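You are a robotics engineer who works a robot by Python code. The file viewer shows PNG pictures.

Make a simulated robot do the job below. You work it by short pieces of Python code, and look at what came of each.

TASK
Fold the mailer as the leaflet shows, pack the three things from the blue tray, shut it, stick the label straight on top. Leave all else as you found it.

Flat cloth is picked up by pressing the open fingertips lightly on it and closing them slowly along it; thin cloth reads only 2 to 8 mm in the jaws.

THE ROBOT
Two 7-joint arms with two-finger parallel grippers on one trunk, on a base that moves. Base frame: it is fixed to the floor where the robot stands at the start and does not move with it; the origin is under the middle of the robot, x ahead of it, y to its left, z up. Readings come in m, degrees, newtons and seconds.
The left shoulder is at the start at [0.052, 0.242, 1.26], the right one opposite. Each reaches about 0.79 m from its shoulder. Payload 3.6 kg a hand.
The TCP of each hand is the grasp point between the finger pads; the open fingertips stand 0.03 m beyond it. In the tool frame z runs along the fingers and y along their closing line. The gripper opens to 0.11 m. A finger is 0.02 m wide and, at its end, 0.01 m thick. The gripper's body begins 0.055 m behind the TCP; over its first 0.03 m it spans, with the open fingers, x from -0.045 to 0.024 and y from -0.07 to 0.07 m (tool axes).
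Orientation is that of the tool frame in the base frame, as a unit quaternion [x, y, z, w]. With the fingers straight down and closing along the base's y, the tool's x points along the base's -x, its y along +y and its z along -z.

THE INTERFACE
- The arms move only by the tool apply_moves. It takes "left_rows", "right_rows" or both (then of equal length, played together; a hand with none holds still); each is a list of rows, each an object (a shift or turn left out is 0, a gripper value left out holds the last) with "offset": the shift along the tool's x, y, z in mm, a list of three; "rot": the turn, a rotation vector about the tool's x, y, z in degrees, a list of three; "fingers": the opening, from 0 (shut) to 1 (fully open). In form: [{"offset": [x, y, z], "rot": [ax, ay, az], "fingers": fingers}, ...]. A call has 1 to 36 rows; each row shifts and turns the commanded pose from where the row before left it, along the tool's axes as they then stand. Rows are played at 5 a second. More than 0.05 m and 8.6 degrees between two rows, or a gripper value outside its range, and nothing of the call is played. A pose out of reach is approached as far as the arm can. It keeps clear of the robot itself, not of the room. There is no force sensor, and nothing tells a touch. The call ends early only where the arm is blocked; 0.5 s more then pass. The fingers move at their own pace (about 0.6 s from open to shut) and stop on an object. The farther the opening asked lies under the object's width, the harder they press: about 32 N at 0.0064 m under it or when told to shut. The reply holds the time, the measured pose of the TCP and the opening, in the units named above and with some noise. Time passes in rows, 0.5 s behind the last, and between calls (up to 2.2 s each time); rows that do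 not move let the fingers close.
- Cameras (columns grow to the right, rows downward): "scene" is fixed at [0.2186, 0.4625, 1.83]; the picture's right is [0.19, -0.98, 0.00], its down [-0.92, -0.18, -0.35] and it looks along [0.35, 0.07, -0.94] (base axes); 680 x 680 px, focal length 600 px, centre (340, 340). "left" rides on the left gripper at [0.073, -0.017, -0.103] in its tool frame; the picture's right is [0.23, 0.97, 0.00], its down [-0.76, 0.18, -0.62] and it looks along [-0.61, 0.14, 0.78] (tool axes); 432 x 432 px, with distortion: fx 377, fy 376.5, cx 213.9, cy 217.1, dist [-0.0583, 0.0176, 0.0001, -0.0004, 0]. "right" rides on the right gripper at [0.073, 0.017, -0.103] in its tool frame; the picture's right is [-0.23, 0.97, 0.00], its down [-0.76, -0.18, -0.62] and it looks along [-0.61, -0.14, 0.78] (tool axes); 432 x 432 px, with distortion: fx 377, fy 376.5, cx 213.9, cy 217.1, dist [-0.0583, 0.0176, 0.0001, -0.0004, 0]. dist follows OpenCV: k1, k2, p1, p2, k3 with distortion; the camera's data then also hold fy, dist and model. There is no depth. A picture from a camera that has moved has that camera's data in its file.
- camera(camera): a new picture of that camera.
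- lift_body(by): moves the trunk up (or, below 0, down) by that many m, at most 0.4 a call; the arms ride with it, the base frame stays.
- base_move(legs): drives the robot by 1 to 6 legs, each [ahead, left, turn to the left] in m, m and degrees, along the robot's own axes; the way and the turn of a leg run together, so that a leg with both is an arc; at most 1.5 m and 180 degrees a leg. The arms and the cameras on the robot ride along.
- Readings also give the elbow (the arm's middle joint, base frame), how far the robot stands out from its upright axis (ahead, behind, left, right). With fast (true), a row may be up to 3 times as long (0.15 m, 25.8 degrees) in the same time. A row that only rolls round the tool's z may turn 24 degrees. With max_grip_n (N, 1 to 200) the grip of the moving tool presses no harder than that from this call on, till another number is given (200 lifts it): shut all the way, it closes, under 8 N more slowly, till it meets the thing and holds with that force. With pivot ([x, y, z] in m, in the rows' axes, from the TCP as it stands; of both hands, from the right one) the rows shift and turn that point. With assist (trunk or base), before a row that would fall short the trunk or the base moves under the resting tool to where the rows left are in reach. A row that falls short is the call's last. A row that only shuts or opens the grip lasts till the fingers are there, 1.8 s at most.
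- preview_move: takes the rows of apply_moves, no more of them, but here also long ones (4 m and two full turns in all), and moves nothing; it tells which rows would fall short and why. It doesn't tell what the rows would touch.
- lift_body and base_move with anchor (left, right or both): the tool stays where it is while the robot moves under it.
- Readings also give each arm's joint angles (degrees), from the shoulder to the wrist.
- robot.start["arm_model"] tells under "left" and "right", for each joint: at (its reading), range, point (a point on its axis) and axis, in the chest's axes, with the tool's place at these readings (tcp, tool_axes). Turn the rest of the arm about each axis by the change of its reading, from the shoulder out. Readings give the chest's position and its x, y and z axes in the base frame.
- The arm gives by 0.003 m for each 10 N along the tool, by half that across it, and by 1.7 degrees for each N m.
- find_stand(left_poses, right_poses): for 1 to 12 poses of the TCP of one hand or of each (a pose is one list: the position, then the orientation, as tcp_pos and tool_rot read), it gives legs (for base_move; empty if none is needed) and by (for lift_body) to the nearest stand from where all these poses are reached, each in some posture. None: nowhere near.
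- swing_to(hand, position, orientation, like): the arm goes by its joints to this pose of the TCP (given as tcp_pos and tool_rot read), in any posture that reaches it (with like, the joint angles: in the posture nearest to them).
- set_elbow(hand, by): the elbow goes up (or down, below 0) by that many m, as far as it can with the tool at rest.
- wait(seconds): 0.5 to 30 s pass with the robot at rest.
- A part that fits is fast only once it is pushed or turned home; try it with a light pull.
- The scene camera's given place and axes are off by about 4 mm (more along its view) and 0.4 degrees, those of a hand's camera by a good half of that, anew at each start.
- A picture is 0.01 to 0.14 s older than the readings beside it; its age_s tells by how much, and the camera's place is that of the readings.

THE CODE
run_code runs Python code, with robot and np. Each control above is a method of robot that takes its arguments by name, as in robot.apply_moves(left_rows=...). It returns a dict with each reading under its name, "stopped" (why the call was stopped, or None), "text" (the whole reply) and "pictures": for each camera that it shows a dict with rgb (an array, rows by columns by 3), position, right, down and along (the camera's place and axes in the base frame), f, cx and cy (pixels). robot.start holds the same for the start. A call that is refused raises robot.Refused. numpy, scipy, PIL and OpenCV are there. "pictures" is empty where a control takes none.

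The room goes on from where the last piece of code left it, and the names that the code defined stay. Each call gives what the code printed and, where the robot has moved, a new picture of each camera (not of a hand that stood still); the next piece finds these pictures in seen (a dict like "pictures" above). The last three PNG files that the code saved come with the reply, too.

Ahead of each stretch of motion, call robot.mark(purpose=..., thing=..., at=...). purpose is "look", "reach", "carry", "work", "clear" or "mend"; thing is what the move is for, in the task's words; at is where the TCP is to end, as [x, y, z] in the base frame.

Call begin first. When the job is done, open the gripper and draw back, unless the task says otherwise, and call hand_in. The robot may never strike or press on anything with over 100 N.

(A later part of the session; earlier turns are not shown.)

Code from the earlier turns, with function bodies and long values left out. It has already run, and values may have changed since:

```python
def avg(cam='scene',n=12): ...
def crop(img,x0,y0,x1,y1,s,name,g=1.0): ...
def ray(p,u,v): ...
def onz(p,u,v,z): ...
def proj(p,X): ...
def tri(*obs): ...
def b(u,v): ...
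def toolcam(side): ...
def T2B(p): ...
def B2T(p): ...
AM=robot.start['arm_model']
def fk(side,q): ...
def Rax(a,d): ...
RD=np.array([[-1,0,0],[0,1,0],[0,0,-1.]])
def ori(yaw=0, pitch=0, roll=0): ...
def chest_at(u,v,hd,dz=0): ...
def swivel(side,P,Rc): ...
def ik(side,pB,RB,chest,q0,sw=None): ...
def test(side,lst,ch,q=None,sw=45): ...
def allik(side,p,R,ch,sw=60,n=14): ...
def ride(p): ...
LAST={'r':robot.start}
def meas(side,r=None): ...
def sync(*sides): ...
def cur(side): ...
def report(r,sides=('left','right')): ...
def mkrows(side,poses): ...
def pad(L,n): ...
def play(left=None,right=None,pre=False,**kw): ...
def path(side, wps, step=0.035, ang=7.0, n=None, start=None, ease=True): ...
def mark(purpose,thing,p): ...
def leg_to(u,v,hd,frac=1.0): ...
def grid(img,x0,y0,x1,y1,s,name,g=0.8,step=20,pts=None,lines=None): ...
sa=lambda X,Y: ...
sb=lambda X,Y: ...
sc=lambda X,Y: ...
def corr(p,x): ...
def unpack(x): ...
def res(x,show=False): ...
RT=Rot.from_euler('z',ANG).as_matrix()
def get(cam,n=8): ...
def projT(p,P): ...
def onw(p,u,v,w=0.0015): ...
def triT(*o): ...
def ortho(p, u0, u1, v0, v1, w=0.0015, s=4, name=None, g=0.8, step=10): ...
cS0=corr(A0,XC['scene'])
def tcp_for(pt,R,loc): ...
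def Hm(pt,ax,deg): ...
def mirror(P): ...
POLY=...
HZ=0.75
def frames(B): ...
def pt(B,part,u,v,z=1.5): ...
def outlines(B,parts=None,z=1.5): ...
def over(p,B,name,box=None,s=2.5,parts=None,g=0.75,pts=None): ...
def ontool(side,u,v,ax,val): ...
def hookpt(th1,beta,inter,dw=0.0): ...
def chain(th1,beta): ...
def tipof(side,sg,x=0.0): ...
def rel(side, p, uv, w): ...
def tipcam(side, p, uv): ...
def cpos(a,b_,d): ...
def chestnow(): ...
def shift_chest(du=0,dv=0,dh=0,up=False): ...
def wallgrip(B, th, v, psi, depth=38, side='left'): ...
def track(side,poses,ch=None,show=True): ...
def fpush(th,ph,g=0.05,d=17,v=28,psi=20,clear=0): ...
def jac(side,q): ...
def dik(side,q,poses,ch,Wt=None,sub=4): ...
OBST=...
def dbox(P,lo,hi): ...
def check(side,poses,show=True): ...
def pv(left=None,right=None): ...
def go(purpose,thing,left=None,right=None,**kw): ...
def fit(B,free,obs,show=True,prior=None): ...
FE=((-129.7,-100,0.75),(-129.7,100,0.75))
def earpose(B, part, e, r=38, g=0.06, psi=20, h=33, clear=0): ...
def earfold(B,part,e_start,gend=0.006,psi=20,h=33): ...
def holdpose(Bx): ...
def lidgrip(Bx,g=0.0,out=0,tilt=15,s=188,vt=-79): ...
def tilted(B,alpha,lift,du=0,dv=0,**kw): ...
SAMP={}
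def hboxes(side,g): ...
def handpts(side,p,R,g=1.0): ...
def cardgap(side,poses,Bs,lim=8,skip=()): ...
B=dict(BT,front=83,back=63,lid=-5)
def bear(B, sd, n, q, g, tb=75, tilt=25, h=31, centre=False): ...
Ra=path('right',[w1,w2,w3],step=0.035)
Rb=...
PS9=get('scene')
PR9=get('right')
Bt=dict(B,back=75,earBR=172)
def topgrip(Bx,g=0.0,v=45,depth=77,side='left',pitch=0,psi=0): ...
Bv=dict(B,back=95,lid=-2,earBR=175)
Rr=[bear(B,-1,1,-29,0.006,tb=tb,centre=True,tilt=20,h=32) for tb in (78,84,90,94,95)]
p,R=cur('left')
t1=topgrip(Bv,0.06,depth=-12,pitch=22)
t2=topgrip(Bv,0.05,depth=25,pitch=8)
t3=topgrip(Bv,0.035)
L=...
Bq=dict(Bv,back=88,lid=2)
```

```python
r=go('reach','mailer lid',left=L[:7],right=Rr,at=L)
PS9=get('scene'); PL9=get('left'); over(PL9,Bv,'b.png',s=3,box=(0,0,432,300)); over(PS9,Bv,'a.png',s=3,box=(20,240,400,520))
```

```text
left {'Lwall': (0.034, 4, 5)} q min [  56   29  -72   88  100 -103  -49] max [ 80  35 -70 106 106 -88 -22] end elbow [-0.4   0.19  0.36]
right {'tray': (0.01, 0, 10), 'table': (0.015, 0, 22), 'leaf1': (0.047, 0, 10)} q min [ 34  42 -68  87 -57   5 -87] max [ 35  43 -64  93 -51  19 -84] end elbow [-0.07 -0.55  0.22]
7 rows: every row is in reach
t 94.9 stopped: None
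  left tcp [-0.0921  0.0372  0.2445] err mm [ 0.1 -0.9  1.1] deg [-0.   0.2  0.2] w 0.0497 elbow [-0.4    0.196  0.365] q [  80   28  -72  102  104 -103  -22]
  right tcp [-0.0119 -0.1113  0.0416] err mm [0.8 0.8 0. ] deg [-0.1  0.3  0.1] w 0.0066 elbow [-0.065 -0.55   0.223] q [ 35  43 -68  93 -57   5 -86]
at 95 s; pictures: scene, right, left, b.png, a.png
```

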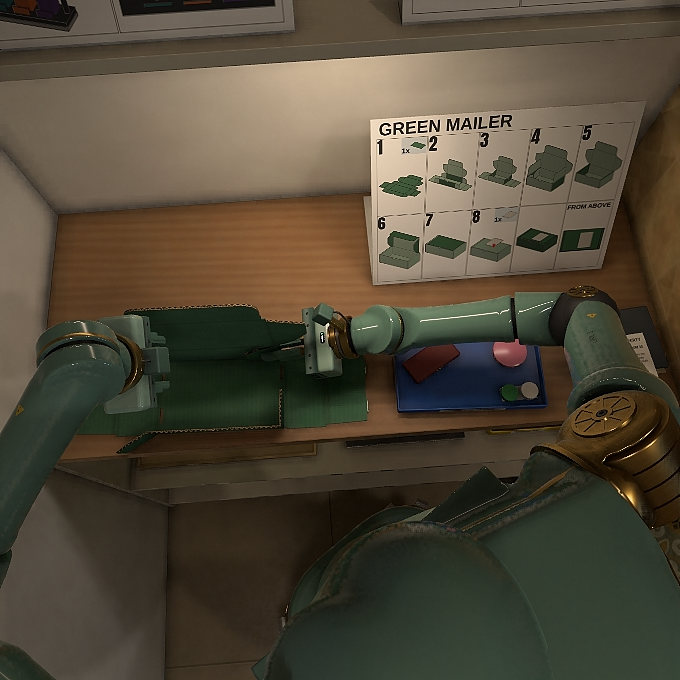

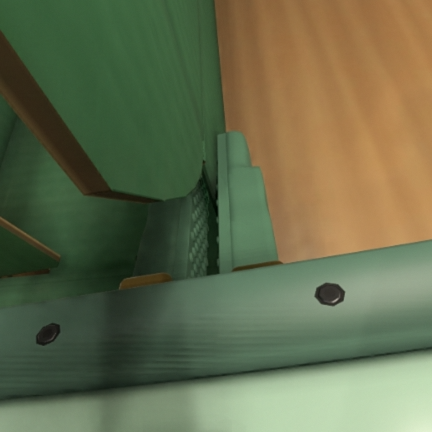

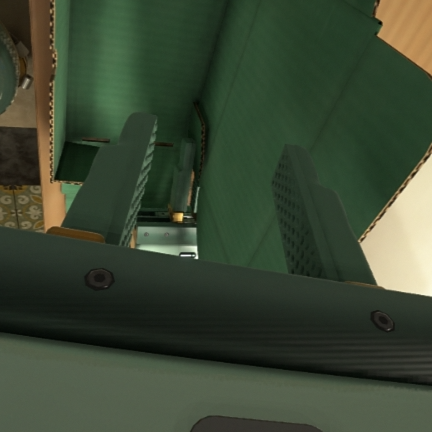

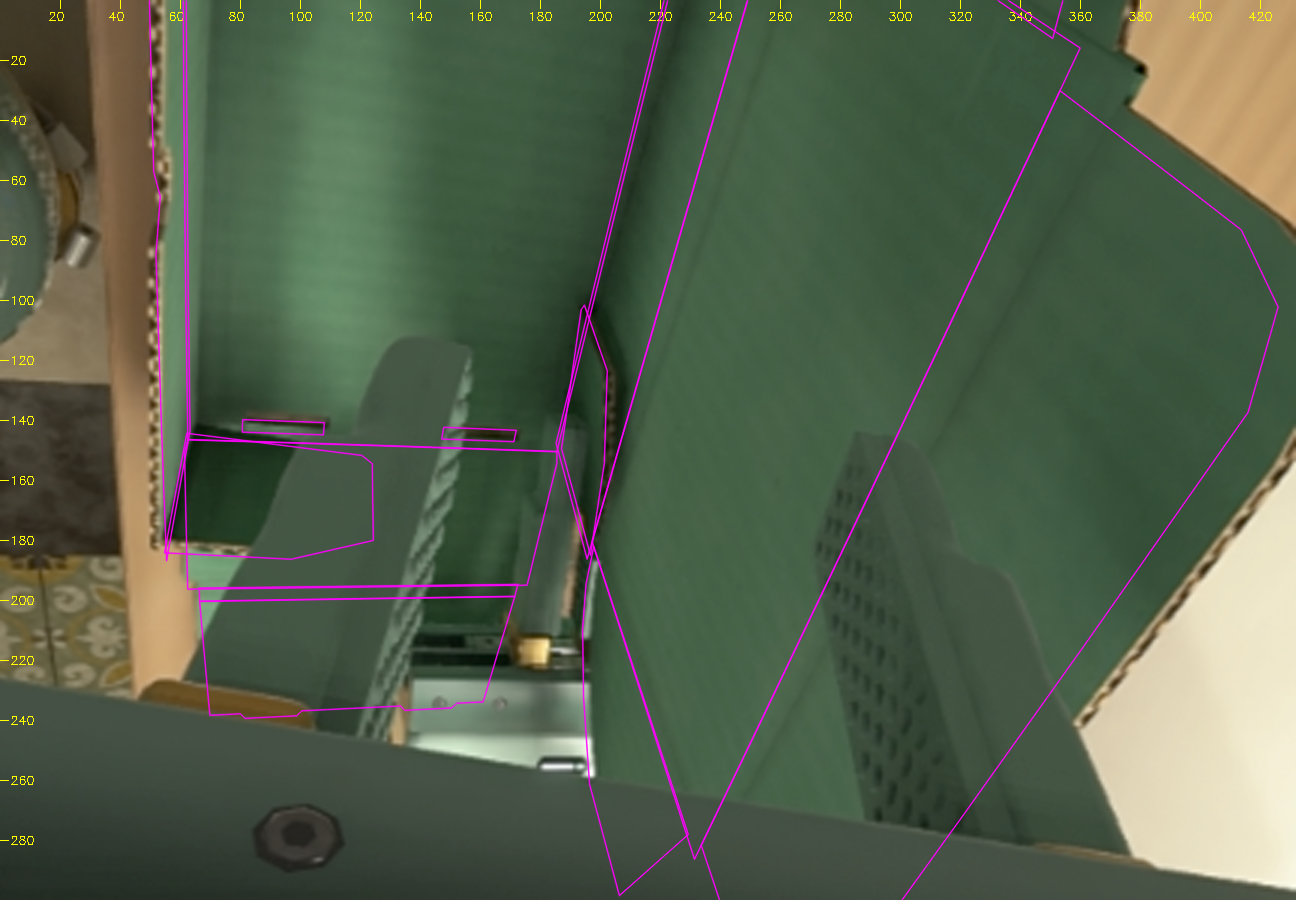

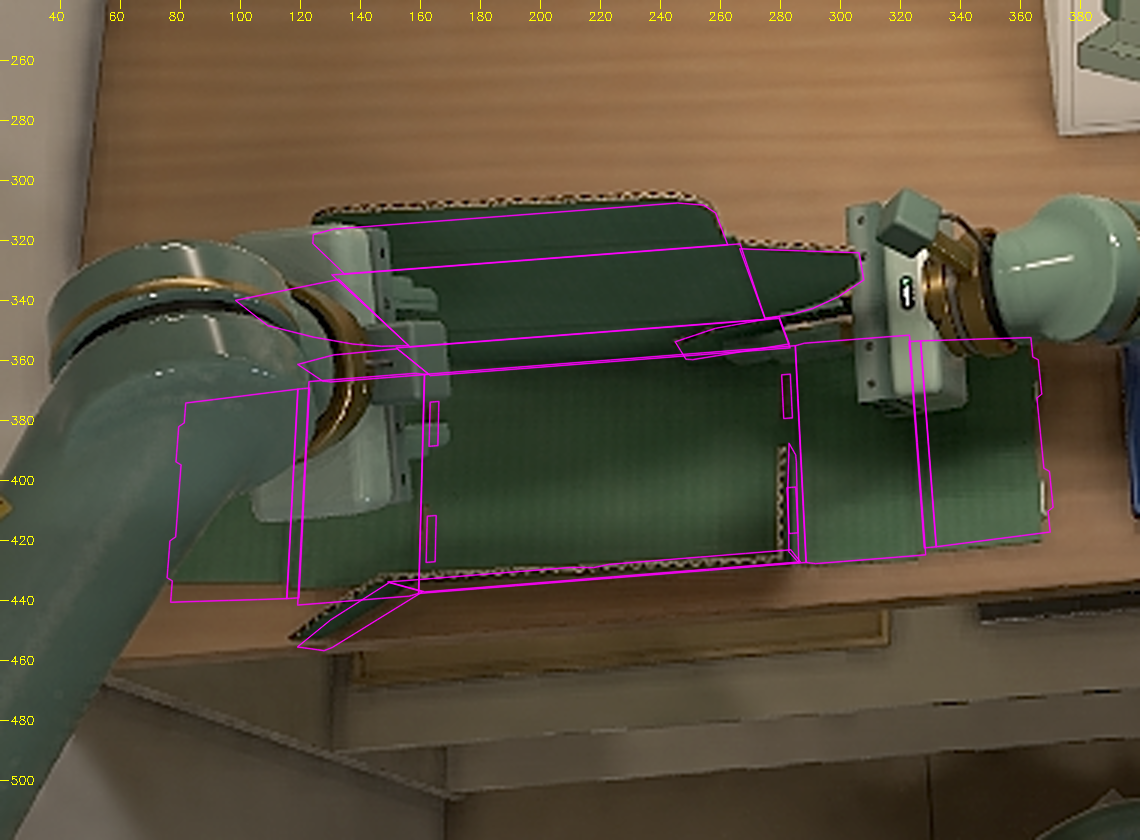

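```python
TE=((314,-70,0.75),(314,70,0.75))
obs=[(PS9,'front',(-129.7,-105,.75),(280.5,425.3)),(PS9,'front',FE,(170,431.3)),(PS9,'innR',(-58,-245),(367,420.5)),(PS9,'outL',(-65.3,174.5),(119.5,435.7)),(PS9,'tuck',TE,(140,308.7)),(PS9,'tuck',TE,(240,304.7)),
(PL9,'lid',(254,98),(380,22)),(PL9,'tuck',TE,(400,194)),(PL9,'tuck',TE,(362,238)),(PL9,'base',(-20.5,-101.5),(109.5,141)),(PL9,'lid',((130,-50),(130,50)),(257,20)),(PL9,'lid',((130,-50),(130,50)),(228,110)),(PL9,'front',FE,(51.5,150)),(PL9,'front',FE,(52,20))]
Bv=fit(Bv,['u','v','yaw','front','back','lid','tuck'],obs,prior={'tuck':0.5})
t1=topgrip(Bv,0.06,depth=-12,pitch=22); t2=topgrip(Bv,0.05,depth=25,pitch=8); t3=topgrip(Bv,0.03)
L=path('left',[t1,t2,t3],step=0.035)+[(t3[0],t3[1],0.0)]
cardgap('left',L[:-1],Bv,8)
r=go('reach','mailer lid',left=L)
PS9=get('scene'); PL9=get('left'); over(PL9,Bv,'b.png',s=3,box=(0,0,432,300))
```

```text
{'u': -68.23, 'v': -7.1, 'yaw': -1.71, 'front': 79.88, 'back': 90.84, 'lid': 2.53, 'tuck': -0.53} res [ 0.5  0.2 -0.6  1.  -1.  -2.3 -0.2 -1.1 -1.6  0.1 -0.   2.3 -0.  -0.5 -0.  -0.6  0.9  0.4 -0.1]
left {'Lwall': (0.046, 0, 5)} q min [  82    5  -77   61   99 -112  -36] max [  87   27  -70   99  110 -103  -23] end elbow [-0.3   0.11  0.37]
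9 rows: every row is in reach
t 97.3 stopped: None
  left tcp [-0.0109  0.0375  0.2031] err mm [0.9 1.3 1. ] deg [-0.   0.4 -0.1] w 0.0023 elbow [-0.301  0.103  0.377] q [  84    5  -77   60  110 -112  -36]
  right tcp [-0.0126 -0.1108  0.0428] err mm [0.2 1.3 1.2] deg [-0.1  0.2 -0.1] w 0.0066 elbow [-0.065 -0.55   0.223] q [ 35  43 -68  93 -57   5 -86]
at 97 s; pictures: scene, left, b.png
```

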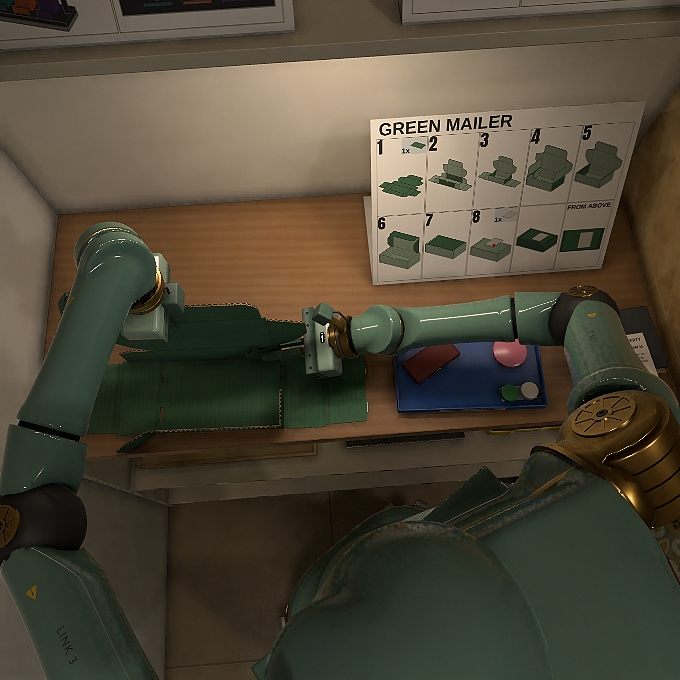

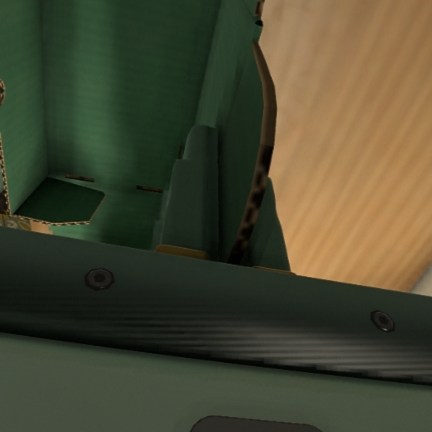

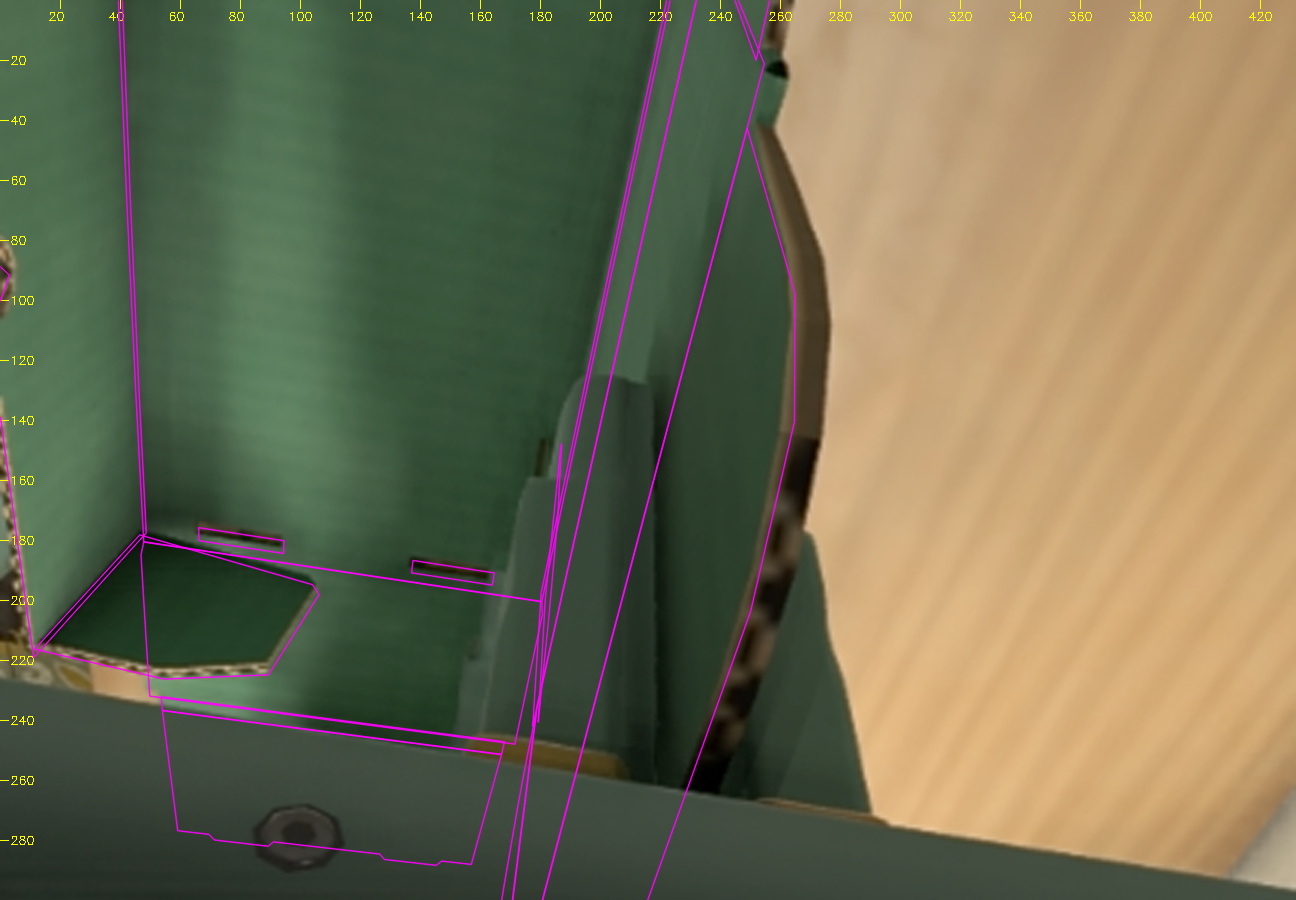

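```python
import inspect
print(OBST, HZ)
print(AM['right']['range'],AM['left']['range'])
pS=get('scene');pL=get('left');pR=get('right')
over(pS,Bv,'s.png');over(pL,Bv,'l.png',box=(0,0,432,432),s=2);over(pR,Bv,'r.png',box=(0,0,432,432),s=2)
```

```text
{'printer': ([-0.145, -0.76, 0], [0.02, -0.59, 0.075]), 'tray': ([-0.13, -0.57, 0], [0.05, -0.295, 0.03]), 'post': ([-0.19, -0.95, -1], [0.3, -0.775, 1.3]), 'table': ([-0.162, -0.78, -0.03], [0.31, 0.31, -0.001]), 'Lwall': ([-2, 0.305, -1], [1, 1, 2]), 'Bwall': ([0.31, -1, -1], [1, 1, 2]), 'leaf1': ([0.112, -0.71, 0], [0.31, -0.28, 0.05]), 'leaf2': ([0.142, -0.71, 0], [0.31, -0.28, 0.1]), 'leaf3': ([0.173, -0.71, 0], [0.31, -0.28, 0.17]), 'leaf4': ([0.215, -0.71, 0], [0.31, -0.28, 0.26])} 0.75
[[-66.0, 170.0], [-23.0, 147.0], [-147.0, 147.0], [2.0, 144.0], [-164.0, 164.0], [-164.0, 164.0], [-172.0, 172.0]] [[-66.0, 170.0], [-23.0, 147.0], [-147.0, 147.0], [2.0, 144.0], [-164.0, 164.0], [-164.0, 164.0], [-172.0, 172.0]]
at 97 s; pictures: s.png, l.png, r.png
```

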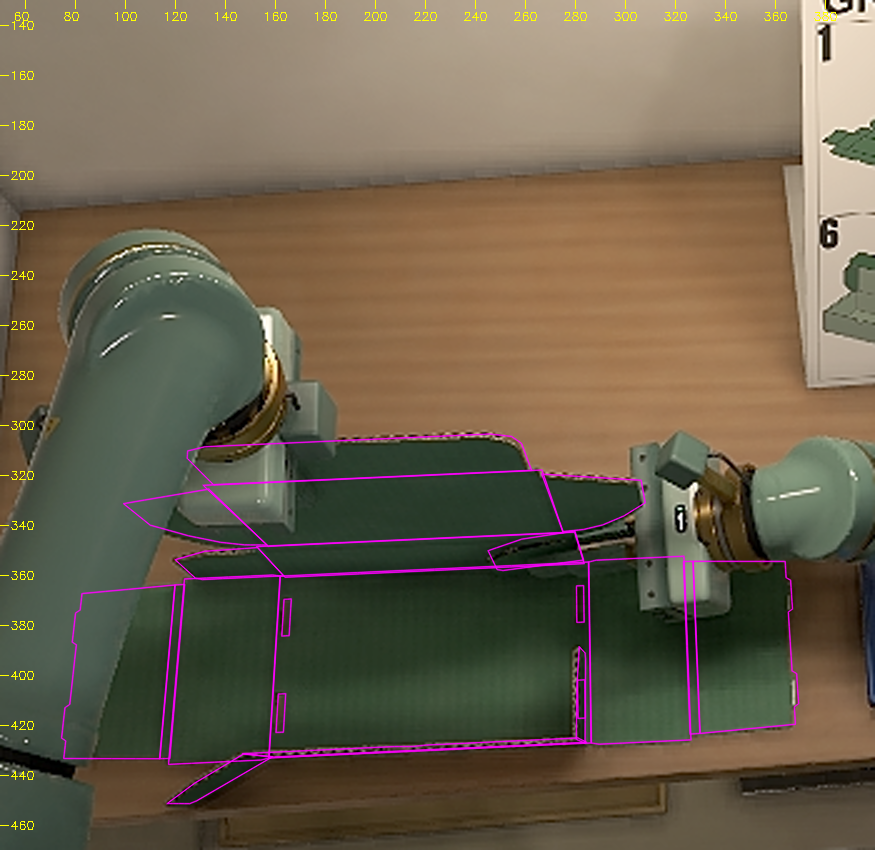

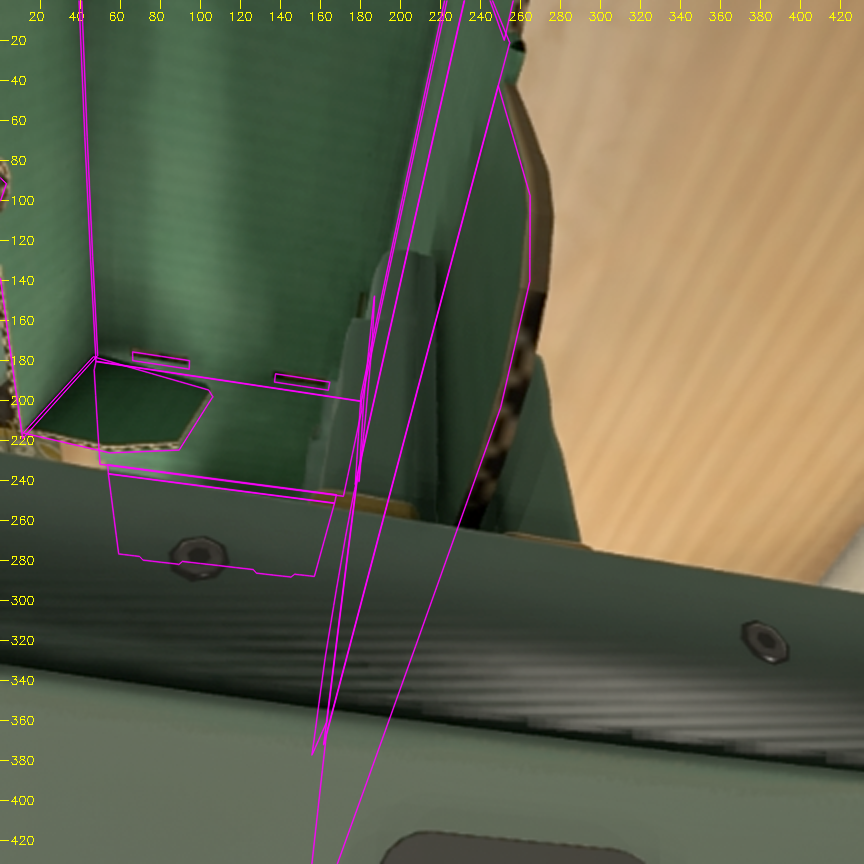

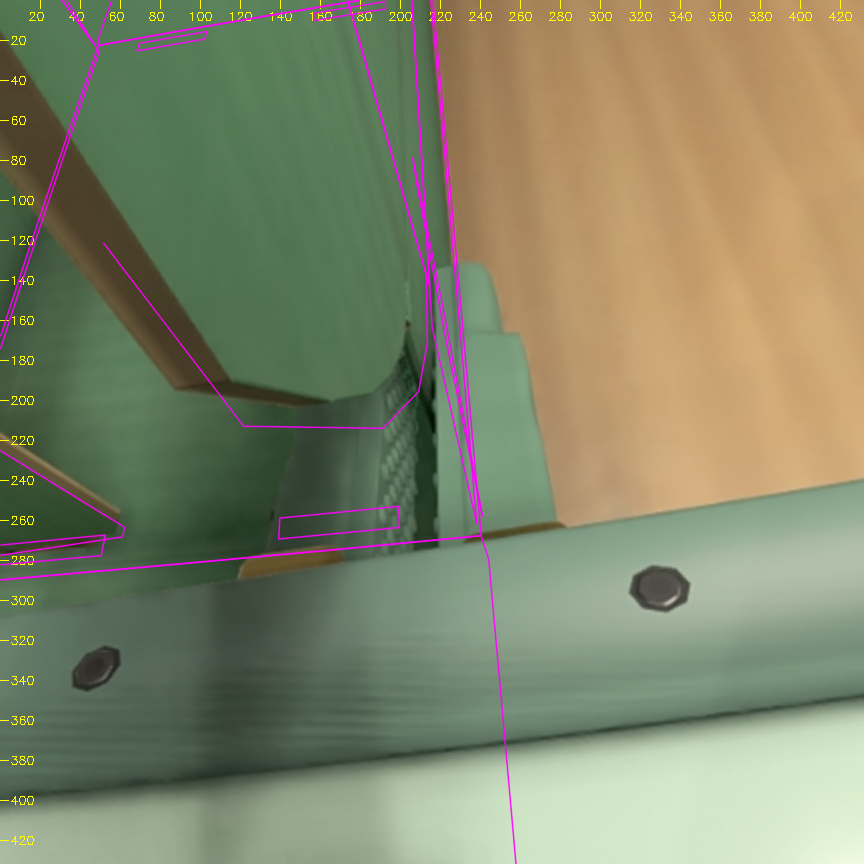

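```python
from PIL import Image
Image.fromarray(pS['rgb'].astype(np.uint8)).resize((1020,1020),Image.LANCZOS).save('s.png')
im=Image.fromarray(cS0['rgb'].astype(np.uint8)).crop((355,90,680,300)).resize((1300,840),Image.LANCZOS); im.save('leaf.png')
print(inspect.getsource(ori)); print(RD)
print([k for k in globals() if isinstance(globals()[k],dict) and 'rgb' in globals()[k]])
print({k:v.shape for k,v in SAMP.items()})
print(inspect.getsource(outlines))
```

```text
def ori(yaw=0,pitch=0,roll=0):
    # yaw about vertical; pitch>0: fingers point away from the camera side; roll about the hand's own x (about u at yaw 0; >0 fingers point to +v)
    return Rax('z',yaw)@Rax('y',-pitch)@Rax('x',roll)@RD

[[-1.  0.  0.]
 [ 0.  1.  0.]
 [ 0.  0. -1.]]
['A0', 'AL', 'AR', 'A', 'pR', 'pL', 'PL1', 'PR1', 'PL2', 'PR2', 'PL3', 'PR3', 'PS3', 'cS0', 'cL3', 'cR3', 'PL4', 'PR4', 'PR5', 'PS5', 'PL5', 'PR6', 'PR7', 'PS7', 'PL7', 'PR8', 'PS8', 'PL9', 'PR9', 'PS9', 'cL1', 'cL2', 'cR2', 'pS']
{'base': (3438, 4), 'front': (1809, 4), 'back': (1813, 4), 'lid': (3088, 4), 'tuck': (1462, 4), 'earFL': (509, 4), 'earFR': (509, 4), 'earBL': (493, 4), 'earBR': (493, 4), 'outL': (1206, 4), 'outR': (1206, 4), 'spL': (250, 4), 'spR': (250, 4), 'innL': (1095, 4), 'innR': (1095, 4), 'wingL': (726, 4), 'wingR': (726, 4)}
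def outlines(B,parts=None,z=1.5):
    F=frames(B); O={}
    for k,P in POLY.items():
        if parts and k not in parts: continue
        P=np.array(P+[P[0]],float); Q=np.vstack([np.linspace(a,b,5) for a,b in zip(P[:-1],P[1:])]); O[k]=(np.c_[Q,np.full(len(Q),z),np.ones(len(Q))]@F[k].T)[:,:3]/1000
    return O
at 97 s; pictures: s.png, leaf.png
```

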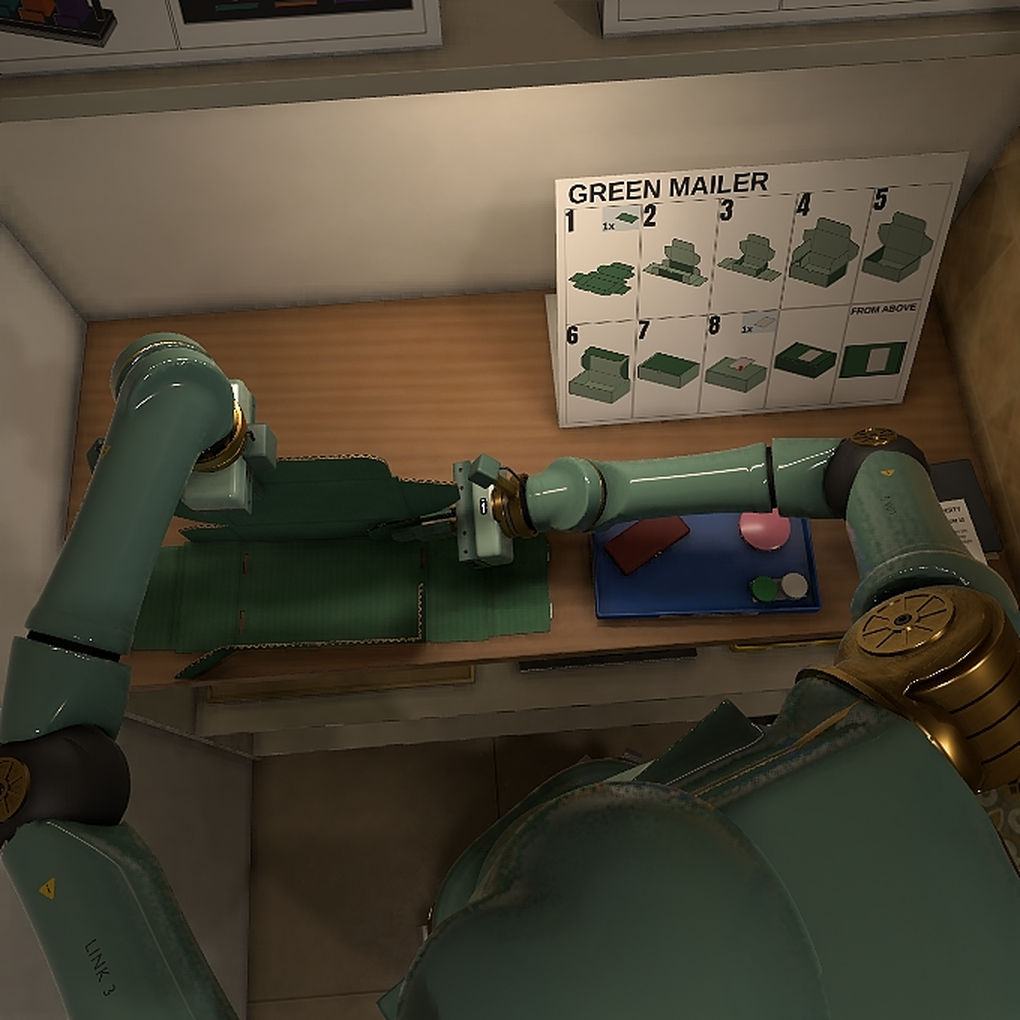

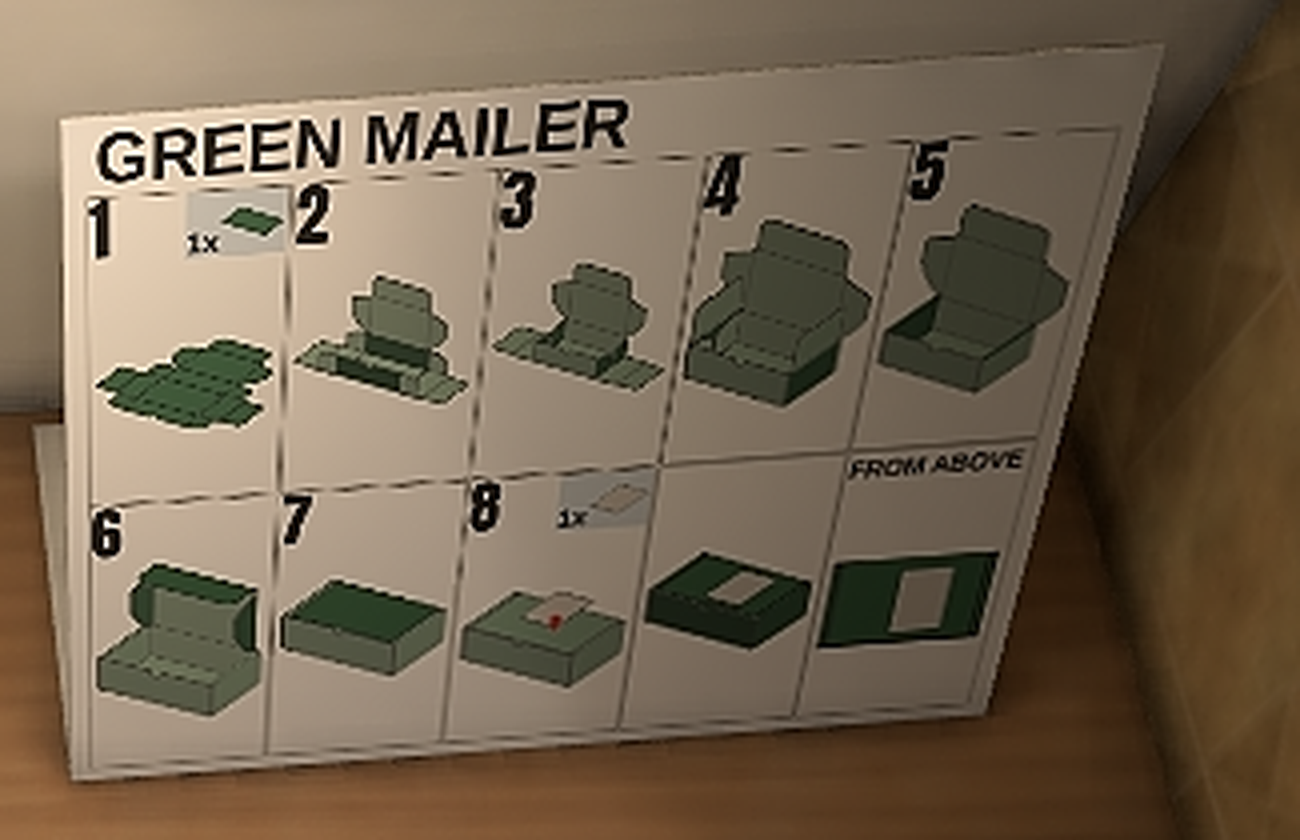

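```python
print({k:POLY[k] for k in ('outR','innR','earBR','earFR','wingR','tuck')})
def flap(B,sd,s,z,rho,g,corner=9,u=20,pitch=6):
    # (s,z): place of the inner finger's tip corner (corner mm from its pad) in the blank frame, s outwards
    F=frames(B)['base']; R=F[:3,:3]@ori(0,pitch,-sd*rho); p=(F@[u,sd*s,z,1])[:3]/1000
    return (tcp_for(p,R,[0,-sd*(g/2+corner)/1000,0.03]),R,g/110)
def rolled(B,sd,a,edge=248,**kw):
    # side sd raised by a degrees about the line 'edge' mm out on the other side
    c0=pt(B,'base',0,-sd*edge,0)*1000; Bn=dict(B,rol=sd*a,**kw); d=c0-pt(Bn,'base',0,-sd*edge,0)*1000
    Bn['u']+=d[0];Bn['v']+=d[1];Bn['w']+=d[2]; return Bn
print(cur('right')[0],bear(Bv,-1,1,-29,0.006,tb=Bv['back'],centre=True,tilt=20,h=32)[0], cur('left')[0],topgrip(Bv)[0])
# left grip in the lid's frame
def rel(side,B,part):
    F=frames(B)[part]; p,R=cur(side); return (F[:3,:3].T@(p*1000-F[:3,3]),F[:3,:3].T@R,part)
def held(G,B,g=None):
    F=frames(B)[G[2]]; return ((F[:3,:3]@G[0]+F[:3,3])/1000,F[:3,:3]@G[1],g)
GL=rel('left',Bv,'lid'); print(GL)
B1=dict(Bv,earBR=90); Bl=rolled(B1,-1,7,back=87)
p0,R0=cur('right')
a=(p0+[-0.012,-0.035,0.002],R0,0.4); b=(p0+[-0.014,-0.085,0.008],R0,0.4)
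pre=flap(B1,-1,262,40,42,0); ins=flap(B1,-1,228,24,42,0)
ch=chestnow()
for ps in (pre,flap(B1,-1,108,105,45,48),flap(B1,-1,100,30,0,9,0)):
    print([(np.round(q).astype(int),round(s)) for q,s,e in allik('right',ps[0],ps[1],ch,sw=swivel('right',fk('right',LAST['r']['right_joint angles'])[2],ch[1]))])
c=(p0+[-0.02,-0.115,0.03],Rax('z',-1.7)@Rax('x',-18)@Rax('z',1.7)@R0,0.3)
rows=path('right',[a,b,c,pre,ins])
for ps,(q,E,sw) in zip(rows,dik('right',LAST['r']['right_joint angles'],rows,ch)): print(ps[0].round(3),q.round(0),round(sw))
check('right',rows); cardgap('right',rows,B1)
```

```text
{'outR': [(-64.2, -107.7), (-65.3, -113), (-65.3, -174.5), (65.3, -174.5), (65.3, -113), (64.2, -107.7)], 'innR': [(-61.2, -180.7), (-58, -245), (-46, -245), (-44, -248), (-23, -248), (-21, -245), (21, -245), (23, -248), (44, -248), (46, -245), (58, -245), (61.2, -180.7)], 'earBR': [(67.5, -104.5), (67.5, -161), (71, -164.5), (111.5, -164.5), (125.5, -140), (128, -104.5)], 'earFR': [(-67, -104.5), (-67, -161), (-71, -164.5), (-112, -164.5), (-125, -140), (-127.7, -104.5)], 'wingR': [(132.5, -97), (135, -111), (143, -124), (160, -139), (185, -154), (228, -154), (247, -97)], 'tuck': [(254, -92), (298, -92), (309, -88), (314, -77), (314, 77), (309, 88), (298, 92), (254, 92)]}
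[-0.0128 -0.1121  0.0416] [-0.0088 -0.1126  0.0418] [-0.0117  0.0362  0.2021] [-0.0117  0.0362  0.2021]
(array([267.  ,  45.  ,   0.75]), array([[ 0.,  0., -1.],
       [ 1., -0.,  0.],
       [ 0., -1.,  0.]]), 'lid')
[(array([  86,   70, -137,  128,  164,   27,  -31]), 122), (array([-12,  57, -20, 128,  59, -48,  85]), 75), (array([ -12,   58,  -21,  128, -146,   47, -118]), 76)]
[(array([ 101,   41, -141,  123,    5,  -36, -172]), 123), (array([  42,   53,  -69,  123, -160,   52,  -87]), 75), (array([ 103,   39, -143,  123,  164,   36,   -6]), 126), (array([ 43,  53, -70, 123,  48, -52, 121]), 75), (array([  2, -17,   6, 123, 164, 113, 171]), -20)]
[(array([  66,   22,  -85,   94,   90, -106,  142]), 74), (array([  67,   22,  -86,   94, -156,  105, -104]), 76), (array([  43,   14,  -54,   94,  164,  133, -138]), 42), (array([ 22, -17, -16,  94, 106, 144, 172]), -12)]
[-0.019 -0.125  0.042] [ 32.  45. -67.  96. -57.   5. -87.] 75
[-0.025 -0.153  0.044] [ 26.  48. -62. 100. -58.   6. -89.] 76
[-0.026 -0.189  0.048] [ 17.  52. -52. 104. -57.  11. -95.] 78
[-0.028 -0.208  0.055] [ 28.  60. -67. 109. -57.   3. -84.] 90
[-0.03  -0.219  0.066] [  62.   64. -106.  115.  -41.  -10.  -81.] 108
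[-0.033 -0.227  0.072] [  83.   62. -128.  119.  -24.  -15.  -88.] 117
[-0.035 -0.235  0.071] [  86.   62. -132.  120.  -25.  -15.  -92.] 119
[-0.038 -0.243  0.071] [  89.   62. -136.  121.  -27.  -16.  -97.] 122
[-0.04  -0.25   0.071] [  92.   62. -140.  122.  -29.  -17. -101.] 124
[-0.043 -0.258  0.07 ] [  95.   62. -144.  122.  -30.  -18. -105.] 126
[-0.045 -0.265  0.07 ] [  98.   61. -148.  123.  -31.  -19. -110.] 129
[-0.048 -0.271  0.069] [ 100.   60. -152.  124.  -32.  -21. -114.] 131
[-0.05  -0.277  0.068] [ 103.   59. -155.  125.  -33.  -23. -118.] 134
[-0.052 -0.282  0.066] [ 105.   58. -159.  126.  -34.  -26. -122.] 137
[-0.054 -0.287  0.065] [ 106.   56. -162.  127.  -34.  -28. -126.] 140
[-0.056 -0.291  0.063] [ 107.   54. -165.  127.  -34.  -32. -129.] 143
[-0.057 -0.294  0.061] [ 108.   51. -167.  128.  -34.  -35. -133.] 146
[-0.058 -0.296  0.058] [ 108.   49. -169.  128.  -33.  -38. -137.] 149
[-0.059 -0.296  0.055] [ 108.   46. -170.  128.  -32.  -42. -141.] 152
[-0.058 -0.278  0.046] [ 104.   43. -167.  126.  -29.  -43. -141.] 151
[-0.058 -0.262  0.039] [ 102.   40. -165.  124.  -27.  -44. -141.] 149
right {'tray': (0.006, 20, 16), 'table': (0.018, 0, 20)} q min [  17   40 -170   96  -58  -44 -141] max [108  64 -52 128 -24  11 -81] end elbow [ 0.03 -0.49  0.43]
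   right ('f+', 'back') [(0, 0.0)]
   right ('F+', 'back') [(0, 4.1)]
   right ('f+', 'earBR') [(0, 0.0)]
   right ('F+', 'earBR') [(0, 4.1)]
   right ('f-', 'earBR') [(0, 0.0)]
   right ('F-', 'earBR') [(0, 5.0)]
at 97 s; pictures: none, as the robot has not moved
```

```python
def qpose(side,q,ch=None):
    ch=ch or chestnow(); t,R,P,_=fk(side,q); return B2T(ch[1]@t+ch[0]),RT.T@ch[1]@R
q0=np.array(LAST['r']['right_joint angles']); 
qb=dik('right',q0,path('right',[a,b]),ch)[-1][0]; print(qb.round(0))
qe=ik('right',T2B(pre[0]),RT@pre[1],ch,[-12,58,-21,128,-146,47,-118],75)[0]; print(qe.round(0))
for q5,q6,q7 in ((-57,25,-95),(-80,25,-95),(-110,35,-105),(-146,47,-118)):
    q=qb.copy(); q[4:]=q5,q6,q7; p,R=qpose('right',q); print(q5,q6,p.round(3),'z',R[:,2].round(2),'x',R[:,0].round(2))
print(pre[1][:,2],pre[1][:,0],R0[:,2],R0[:,0])
```

```text
[ 15.  53. -50. 105. -56.  12. -96.]
[ -12.   57.  -20.  128. -146.   48. -120.]
-57 25 [-0.065 -0.199  0.053] z [-0.18  0.93 -0.33] x [0.04 0.34 0.94]
-80 25 [-0.06  -0.209  0.027] z [-0.15  0.88 -0.46] x [-0.35  0.39  0.85]
-110 35 [-0.06  -0.237 -0.012] z [-0.15  0.73 -0.67] x [-0.81  0.3   0.51]
-146 47 [-0.02  -0.28  -0.049] z [ 0.06  0.5  -0.86] x [-1.   -0.   -0.08]
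[ 0.0976  0.6665 -0.7391] [-0.9941  0.0297 -0.1045] [ 0.0264  0.9398 -0.3407] [-0.0832  0.3417  0.9361]
at 97 s; pictures: none, as the robot has not moved
```

```python
def jl(side,Q):
    rg=np.array(AM[side]['range']); return np.minimum(Q-rg[:,0],rg[:,1]-Q).min()
def zx(z,x):
    z=np.array(z,float);z/=np.linalg.norm(z);x=np.array(x,float);x-=z*(x@z);x/=np.linalg.norm(x);return np.c_[x,np.cross(z,x),z]
res=[]
for y1 in (8,14):
  for y2 in (12,20,28):
    for y3 in (0,12,22):
      Rb=Rax('z',y1)@R0; tb_=p0+0.03*R0[:,2]
      a=(tb_+[-0.012,-0.035,0.002]-0.03*(Rax('z',y1*0.3)@R0)[:,2],Rax('z',y1*0.3)@R0,0.4); b=(tb_+[-0.018,-0.08,0.008]-0.03*Rb[:,2],Rb,0.4)
      Rc_=Rax('z',y2)@zx([0.02,0.85,-0.5],[-0.45,0.4,0.8]); c=(tb_+[-0.03,-0.125,0.025]-0.03*Rc_[:,2],Rc_,0.3)
      Rd_=Rax('z',y3)@zx([0.05,0.74,-0.67],[-0.9,0.25,0.3]); d=(tb_+[-0.04,-0.17,0.025]-0.03*Rd_[:,2],Rd_,0.1)
      rows=path('right',[a,b,c,d,pre]); o=dik('right',q0,rows,ch); Q=np.array([x[0] for x in o])
      res.append((np.abs(np.diff(np.vstack([q0,Q]),axis=0)).sum(),y1,y2,y3,len(rows),jl('right',Q),Q[-1].round(0),round(o[-1][2]),np.abs(np.diff(Q,axis=0)).max().round(0)))
for r_ in sorted(res,key=lambda r:r[0])[:10]: print(r_)
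```

```text
(np.float64(333.45514401881974), 8, 12, 12, 17, np.float64(4.712436357167292), array([  21.,   74.,  -63.,  128., -159.,   31.,  -83.]), 99, np.float64(17.0))
(np.float64(347.64526115526667), 14, 20, 12, 17, np.float64(5.742042479398464), array([  19.,   73.,  -60.,  128., -158.,   32.,  -85.]), 99, np.float64(16.0))
(np.float64(349.46330592138213), 14, 12, 12, 17, np.float64(4.721243716824148), array([  21.,   74.,  -63.,  128., -159.,   31.,  -83.]), 99, np.float64(17.0))
(np.float64(352.7523571374067), 8, 20, 12, 17, np.float64(5.9071433231862045), array([  18.,   73.,  -60.,  128., -158.,   32.,  -85.]), 98, np.float64(16.0))
(np.float64(376.9287115372255), 8, 12, 0, 17, np.float64(3.2941061613255442), array([  25.,   74.,  -67.,  128., -161.,   31.,  -80.]), 101, np.float64(18.0))
(np.float64(379.0964029088011), 14, 20, 22, 18, np.float64(6.68119876035027), array([  16.,   73.,  -58.,  128., -157.,   32.,  -86.]), 98, np.float64(22.0))
(np.float64(388.1033218143354), 8, 20, 22, 18, np.float64(6.8402233897457165), array([  16.,   73.,  -57.,  128., -157.,   32.,  -87.]), 97, np.float64(22.0))
(np.float64(390.075497402192), 14, 28, 12, 17, np.float64(6.182008548184541), array([  18.,   73.,  -59.,  128., -158.,   32.,  -86.]), 98, np.float64(16.0))
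(np.float64(392.9436909768002), 14, 20, 0, 17, np.float64(4.358697932508534), array([  22.,   74.,  -64.,  128., -160.,   31.,  -82.]), 100, np.float64(21.0))
(np.float64(393.7110487897738), 8, 28, 12, 18, np.float64(6.442156911064643), array([  17.,   73.,  -58.,  128., -158.,   32.,  -86.]), 98, np.float64(16.0))
at 97 s; pictures: none, as the robot has not moved
```

```python
def flapseq(B,sd,u=20,pitch=6):
    # returns [(pose, outer angle, inner panel's direction)]
    L=[]; cs=lambda a:(np.cos(np.radians(a)),np.sin(np.radians(a)))
    for th,d in ((24,22),(36,22),(48,22)):
        rho=42; c,s=cs(th); E=np.array([107.7+139*c+s,0.75+139*s-c]); P=E-d*np.array([np.sin(np.radians(rho)),np.cos(np.radians(rho))])
        L.append((flap(B,sd,*P,rho,max(0,(th-24)*0.7),9,u,pitch),th,th))
    for th,r,g in ((62,115,30),(76,114,42),(90,113,52)):
        c,s=cs(th); L.append((flap(B,sd,107.7+r*c+s,0.75+r*s-c,42,g,9,u,pitch),th,th))
    for ph,r,rho,g in ((110,41,42,54),(130,41,42,56),(150,41,42,58),(170,41,41,62),(190,41,37,59),(210,41,29,48),(228,41,20,36),(245,41,11,24),(258,41,4,15),(270,41,0,7)):
        al=90+min(90,(ph-90)*0.55); top=np.array([107.2,67.05])+6.7*np.array(cs(al)); c,s=cs(ph); P=top+r*np.array([c,s])+np.array([s,-c])
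        # which tip corner meets the panel
        yy=np.array([-np.cos(np.radians(rho)),np.sin(np.radians(rho))]); corner=9 if yy@np.array([s,-c])<0 else 0
        L.append((flap(B,sd,*P,rho,g,corner,u,pitch),90,ph))
    return L
def Bflap(B,sd,th,ph):
    n='L' if sd>0 else 'R'; sp=min(90,(ph-th)*0.55); return dict(B,**{'out'+n:th,'sp'+n:sp,'inn'+n:ph-th-sp})
for pitch in (0,6,14):
  for sw in (60,75,95):
    L=flapseq(B1,-1,pitch=pitch); pre=flap(B1,-1,262,40,42,0,pitch=pitch)
    qe=ik('right',T2B(pre[0]),RT@pre[1],ch,[-12,58,-21,128,-146,47,-118],sw)[0]
    Q=np.array([x[0] for x in dik('right',qe,[l[0] for l in L],ch)]); print(pitch,sw,qe.round(0),Q.min(0).round(0),Q.max(0).round(0))
L=flapseq(B1,-1); F=frames(B1)['base']; Fi=np.linalg.inv(F)
for ps,th,ph in L:
    p,R,g=ps; tips=[(Fi@np.r_[(p+R@[0,y,0.03])*1000,1])[:3] for y in (g*0.055,-g*0.055)]
    print(th,ph,'inner pad tip',tips[0].round(0),'outer',tips[1].round(0))
cardgap('right',[l[0] for l in L],[Bflap(dict(B1,back=87),-1,l[1],l[2]) for l in L],lim=6)
```

```text
0 60 [ -15.   45.   -8.  126. -140.   64. -138.] [  -6.   18.  -61.   91. -176.   68. -134.] [  50.   41.  -15.  128. -147.  122. -125.]
0 75 [ -11.   57.  -19.  126. -136.   50. -124.] [  -1.   20.  -67.   91. -168.   58. -122.] [  54.   50.  -26.  128. -144.  117. -117.]
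0 95 [  11.   71.  -49.  126. -139.   33. -101.] [  16.   22.  -79.   91. -157.   42. -112.] [  62.   63.  -49.  128. -143.  107. -101.]
6 60 [ -17.   45.   -8.  128. -146.   60. -136.] [  -8.   17.  -61.   94. -186.   66. -133.] [  48.   40.  -16.  130. -154.  126. -126.]
6 75 [ -12.   57.  -20.  128. -146.   48. -120.] [  -3.   19.  -67.   94. -178.   56. -122.] [  52.   50.  -26.  130. -153.  121. -117.]
6 95 [   9.   71.  -49.  128. -154.   34.  -92.] [  16.   21.  -79.   94. -166.   43. -110.] [  61.   63.  -51.  130. -156.  111.  -96.]
14 60 [ -20.   44.  -10.  131. -156.   55. -133.] [ -11.   15.  -61.   96. -201.   62. -132.] [  44.   39.  -17.  133. -164.  131. -128.]
14 75 [ -15.   57.  -22.  131. -160.   46. -113.] [  -5.   17.  -68.   96. -192.   55. -124.] [  49.   49.  -28.  133. -165.  127. -116.]
14 95 [ -10.   62.  -29.  131. -164.   42. -104.] [  -0.   18.  -71.   96. -188.   51. -120.] [  52.   54.  -34.  133. -167.  124. -108.]
24 24 inner pad tip [  21. -227.   34.] outer [  21. -227.   34.]
36 36 inner pad tip [  21. -213.   59.] outer [  21. -219.   54.]
48 48 inner pad tip [  21. -193.   81.] outer [  22. -206.   70.]
62 62 inner pad tip [  21. -169.   96.] outer [  23. -192.   76.]
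76 76 inner pad tip [  21. -143.  105.] outer [  24. -174.   77.]
90 90 inner pad tip [  21. -115.  108.] outer [  24. -154.   73.]
90 110 inner pad tip [  21. -100.  107.] outer [  24. -140.   71.]
90 130 inner pad tip [ 21. -86.  99.] outer [  25. -127.   62.]
90 150 inner pad tip [ 20. -69.  94.] outer [  24. -112.   55.]
90 170 inner pad tip [ 20. -62.  80.] outer [  24. -109.   40.]
90 190 inner pad tip [ 20. -61.  65.] outer [  24. -108.   29.]
90 210 inner pad tip [ 20. -65.  50.] outer [  22. -107.   27.]
90 228 inner pad tip [ 20. -73.  39.] outer [  21. -106.   27.]
90 245 inner pad tip [ 20. -82.  31.] outer [  20. -106.   26.]
90 258 inner pad tip [ 20. -91.  27.] outer [  20. -106.   26.]
90 270 inner pad tip [ 20. -99.  26.] outer [  20. -106.   26.]
   right ('f+', 'innR') [(0, 0.0), (1, 0.1), (2, 0.3), (3, 0.7), (4, 1.1), (5, 1.0), (6, 0.2), (7, 0.0), (8, 0.4), (9, 0.9), (10, 1.0), (11, 1.2), (12, 1.3), (13, 1.4), (14, 1.5), (15, 1.5)]
   right ('F+', 'innR') [(0, 2.7), (1, 2.8), (2, 3.0), (3, 2.0), (14, 4.9), (15, 1.5)]
   right ('f-', 'outR') [(8, 3.9), (9, 1.4), (10, 0.6), (11, 0.0), (12, 0.0), (13, 0.0), (14, 0.0), (15, 0.0)]
   right ('f-', 'earBR') [(9, 4.6), (10, 3.8), (11, 2.6), (12, 1.9), (13, 1.4), (14, 1.5), (15, 2.0)]
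   right ('F-', 'outR') [(13, 3.1), (14, 0.1), (15, 0.0)]
   right ('F-', 'spR') [(13, 5.8), (14, 1.1), (15, 0.0)]
   right ('F-', 'earBR') [(14, 3.3), (15, 2.0)]
   right ('f+', 'earBR') [(15, 5.0)]
   right ('F+', 'earBR') [(15, 5.0)]
   right ('F+', 'spR') [(15, 1.5)]
   right ('f-', 'innR') [(15, 5.5)]
   right ('F-', 'innR') [(15, 5.5)]
at 97 s; pictures: none, as the robot has not moved
```

```python
pre=flap(B1,-1,262,34,42,0,u=15,pitch=0); ins=flap(B1,-1,228,25,42,0,u=15,pitch=0)
y1,y2,y3=10,14,10
Rb=Rax('z',y1)@R0; tb_=p0+0.03*R0[:,2]; Ra=Rax('z',y1*0.3)@R0
a=(tb_+[-0.014,-0.03,0.002]-0.03*Ra[:,2],Ra,0.42); b=(tb_+[-0.018,-0.08,0.008]-0.03*Rb[:,2],Rb,0.4)
Rc_=Rax('z',y2)@zx([0.02,0.85,-0.5],[-0.45,0.4,0.8]); c=(tb_+[-0.03,-0.125,0.02]-0.03*Rc_[:,2],Rc_,0.2)
Rd_=Rax('z',y3)@zx([0.0,0.74,-0.67],[-0.88,0.25,0.38]); d=(tb_+[-0.04,-0.172,0.018]-0.03*Rd_[:,2],Rd_,0.0)
rowsR=path('right',[(p0+[-0.006,-0.003,0],R0,0.25),a,b,c,d,pre]); n=len(rowsR)
Bl=rolled(B1,-1,7,back=87)
ks=[0,0,0,0,0.1,0.2,0.3,0.4,0.5]; 
Bs=[]
for i in range(n+2):
    k=np.clip((i-(n-5))/6,0,1); k=k*k*(3-2*k); kb=np.clip((i-3)/8,0,1); Bs.append(rolled(B1,-1,7*k,back=B1['back']+(87-B1['back'])*kb))
rowsL=[held(GL,Bx,0.0) for Bx in Bs]; rowsR=pad(rowsR,len(rowsL))
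for ps,(q,E,sw) in zip(rowsR,dik('right',q0,rowsR,ch)): print(ps[0].round(3),q.round(0),round(sw))
cardgap('right',rowsR,Bs,lim=12); pv(rowsL,rowsR)
L=flapseq(B1,-1,u=15,pitch=0); qe=dik('right',q0,rowsR,ch)[-1][0]; Q=np.array([x[0] for x in dik('right',qe,[ins]+[l[0] for l in L],ch)]); print(Q.round(0)); check('right',rowsR+[ins])
```

```text
[-0.021 -0.12   0.042] [ 33.  44. -67.  95. -58.   5. -87.] 75
[-0.025 -0.151  0.044] [ 26.  48. -59.  98. -58.  14. -94.] 75
[-0.026 -0.188  0.049] [  21.   51.  -52.   99.  -56.   25. -104.] 78
[-0.027 -0.205  0.054] [  21.   55.  -52.  101.  -58.   27. -107.] 82
[-0.03  -0.216  0.059] [  23.   58.  -55.  104.  -62.   27. -108.] 85
[-0.033 -0.225  0.064] [  25.   61.  -57.  107.  -66.   27. -107.] 88
[-0.036 -0.234  0.067] [  27.   64.  -60.  109.  -72.   26. -107.] 90
[-0.039 -0.244  0.068] [  28.   66.  -61.  111.  -76.   26. -108.] 93
[-0.041 -0.253  0.068] [  29.   68.  -63.  113.  -81.   26. -109.] 94
[-0.043 -0.261  0.069] [  30.   70.  -65.  115.  -86.   26. -110.] 96
[-0.045 -0.269  0.069] [  31.   71.  -66.  117.  -93.   26. -109.] 98
[-0.048 -0.277  0.069] [  32.   73.  -67.  119. -100.   26. -108.] 99
[-0.051 -0.283  0.067] [  31.   74.  -68.  122. -113.   25. -102.] 100
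[-0.055 -0.289  0.061] [  29.   74.  -67.  124. -127.   26.  -96.] 100
[-0.06  -0.294  0.053] [  26.   74.  -66.  125. -139.   27.  -92.] 100
[-0.062 -0.296  0.049] [  24.   73.  -65.  126. -145.   28.  -90.] 100
[-0.062 -0.296  0.049] [  24.   73.  -65.  126. -145.   28.  -90.] 100
[-0.062 -0.296  0.049] [  24.   73.  -65.  126. -145.   28.  -90.] 100
   right ('f+', 'back') [(0, 1.3), (1, 5.4)]
   right ('F+', 'back') [(0, 1.7)]
   right ('f+', 'earBR') [(0, 1.8), (1, 5.4)]
   right ('F+', 'earBR') [(0, 1.7)]
   right ('f-', 'earBR') [(0, 0.0), (1, 9.4)]
   right ('F-', 'earBR') [(0, 1.3)]
left {} q min [  84   -2  -77   40  110 -117  -47] max [  87    5  -72   61  118 -112  -36] end elbow [-0.28  0.08  0.4 ]
right {'tray': (0.012, 4, 20), 'post': (0.026, 17, 5), 'table': (0.018, 0, 20)} q min [  21   44  -68   95 -145    5 -110] max [ 33  74 -52 126 -56  28 -87] end elbow [-0.08 -0.68  0.32]
18 rows: every row is in reach
[[  27.   66.  -65.  123. -148.   34.  -91.]
 [  28.   66.  -65.  125. -148.   37.  -91.]
 [  31.   66.  -64.  127. -147.   42.  -91.]
 [  34.   64.  -64.  129. -147.   47.  -91.]
 [  37.   61.  -64.  128. -148.   51.  -91.]
 [  40.   57.  -64.  127. -149.   55.  -91.]
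 [  42.   52.  -65.  124. -150.   58.  -92.]
 [  43.   49.  -65.  121. -151.   59.  -92.]
 [  44.   46.  -66.  119. -152.   59.  -92.]
 [  44.   43.  -67.  116. -153.   59.  -92.]
 [  44.   41.  -68.  113. -153.   59.  -93.]
 [  46.   39.  -70.  111. -153.   63.  -94.]
 [  51.   36.  -73.  108. -153.   72.  -96.]
 [  57.   32.  -77.  103. -152.   82.  -98.]
 [  62.   28.  -81.   98. -150.   91. -101.]
 [  65.   24.  -85.   94. -148.   97. -104.]
 [  67.   23.  -86.   91. -147.  100. -105.]]
right {'tray': (0.009, 18, 12), 'post': (0.026, 17, 5), 'table': (0.018, 0, 20)} q min [  21   44  -68   95 -148    5 -110] max [ 33  74 -52 126 -56  34 -87] end elbow [-0.08 -0.66  0.29]
at 97 s; pictures: scene
```

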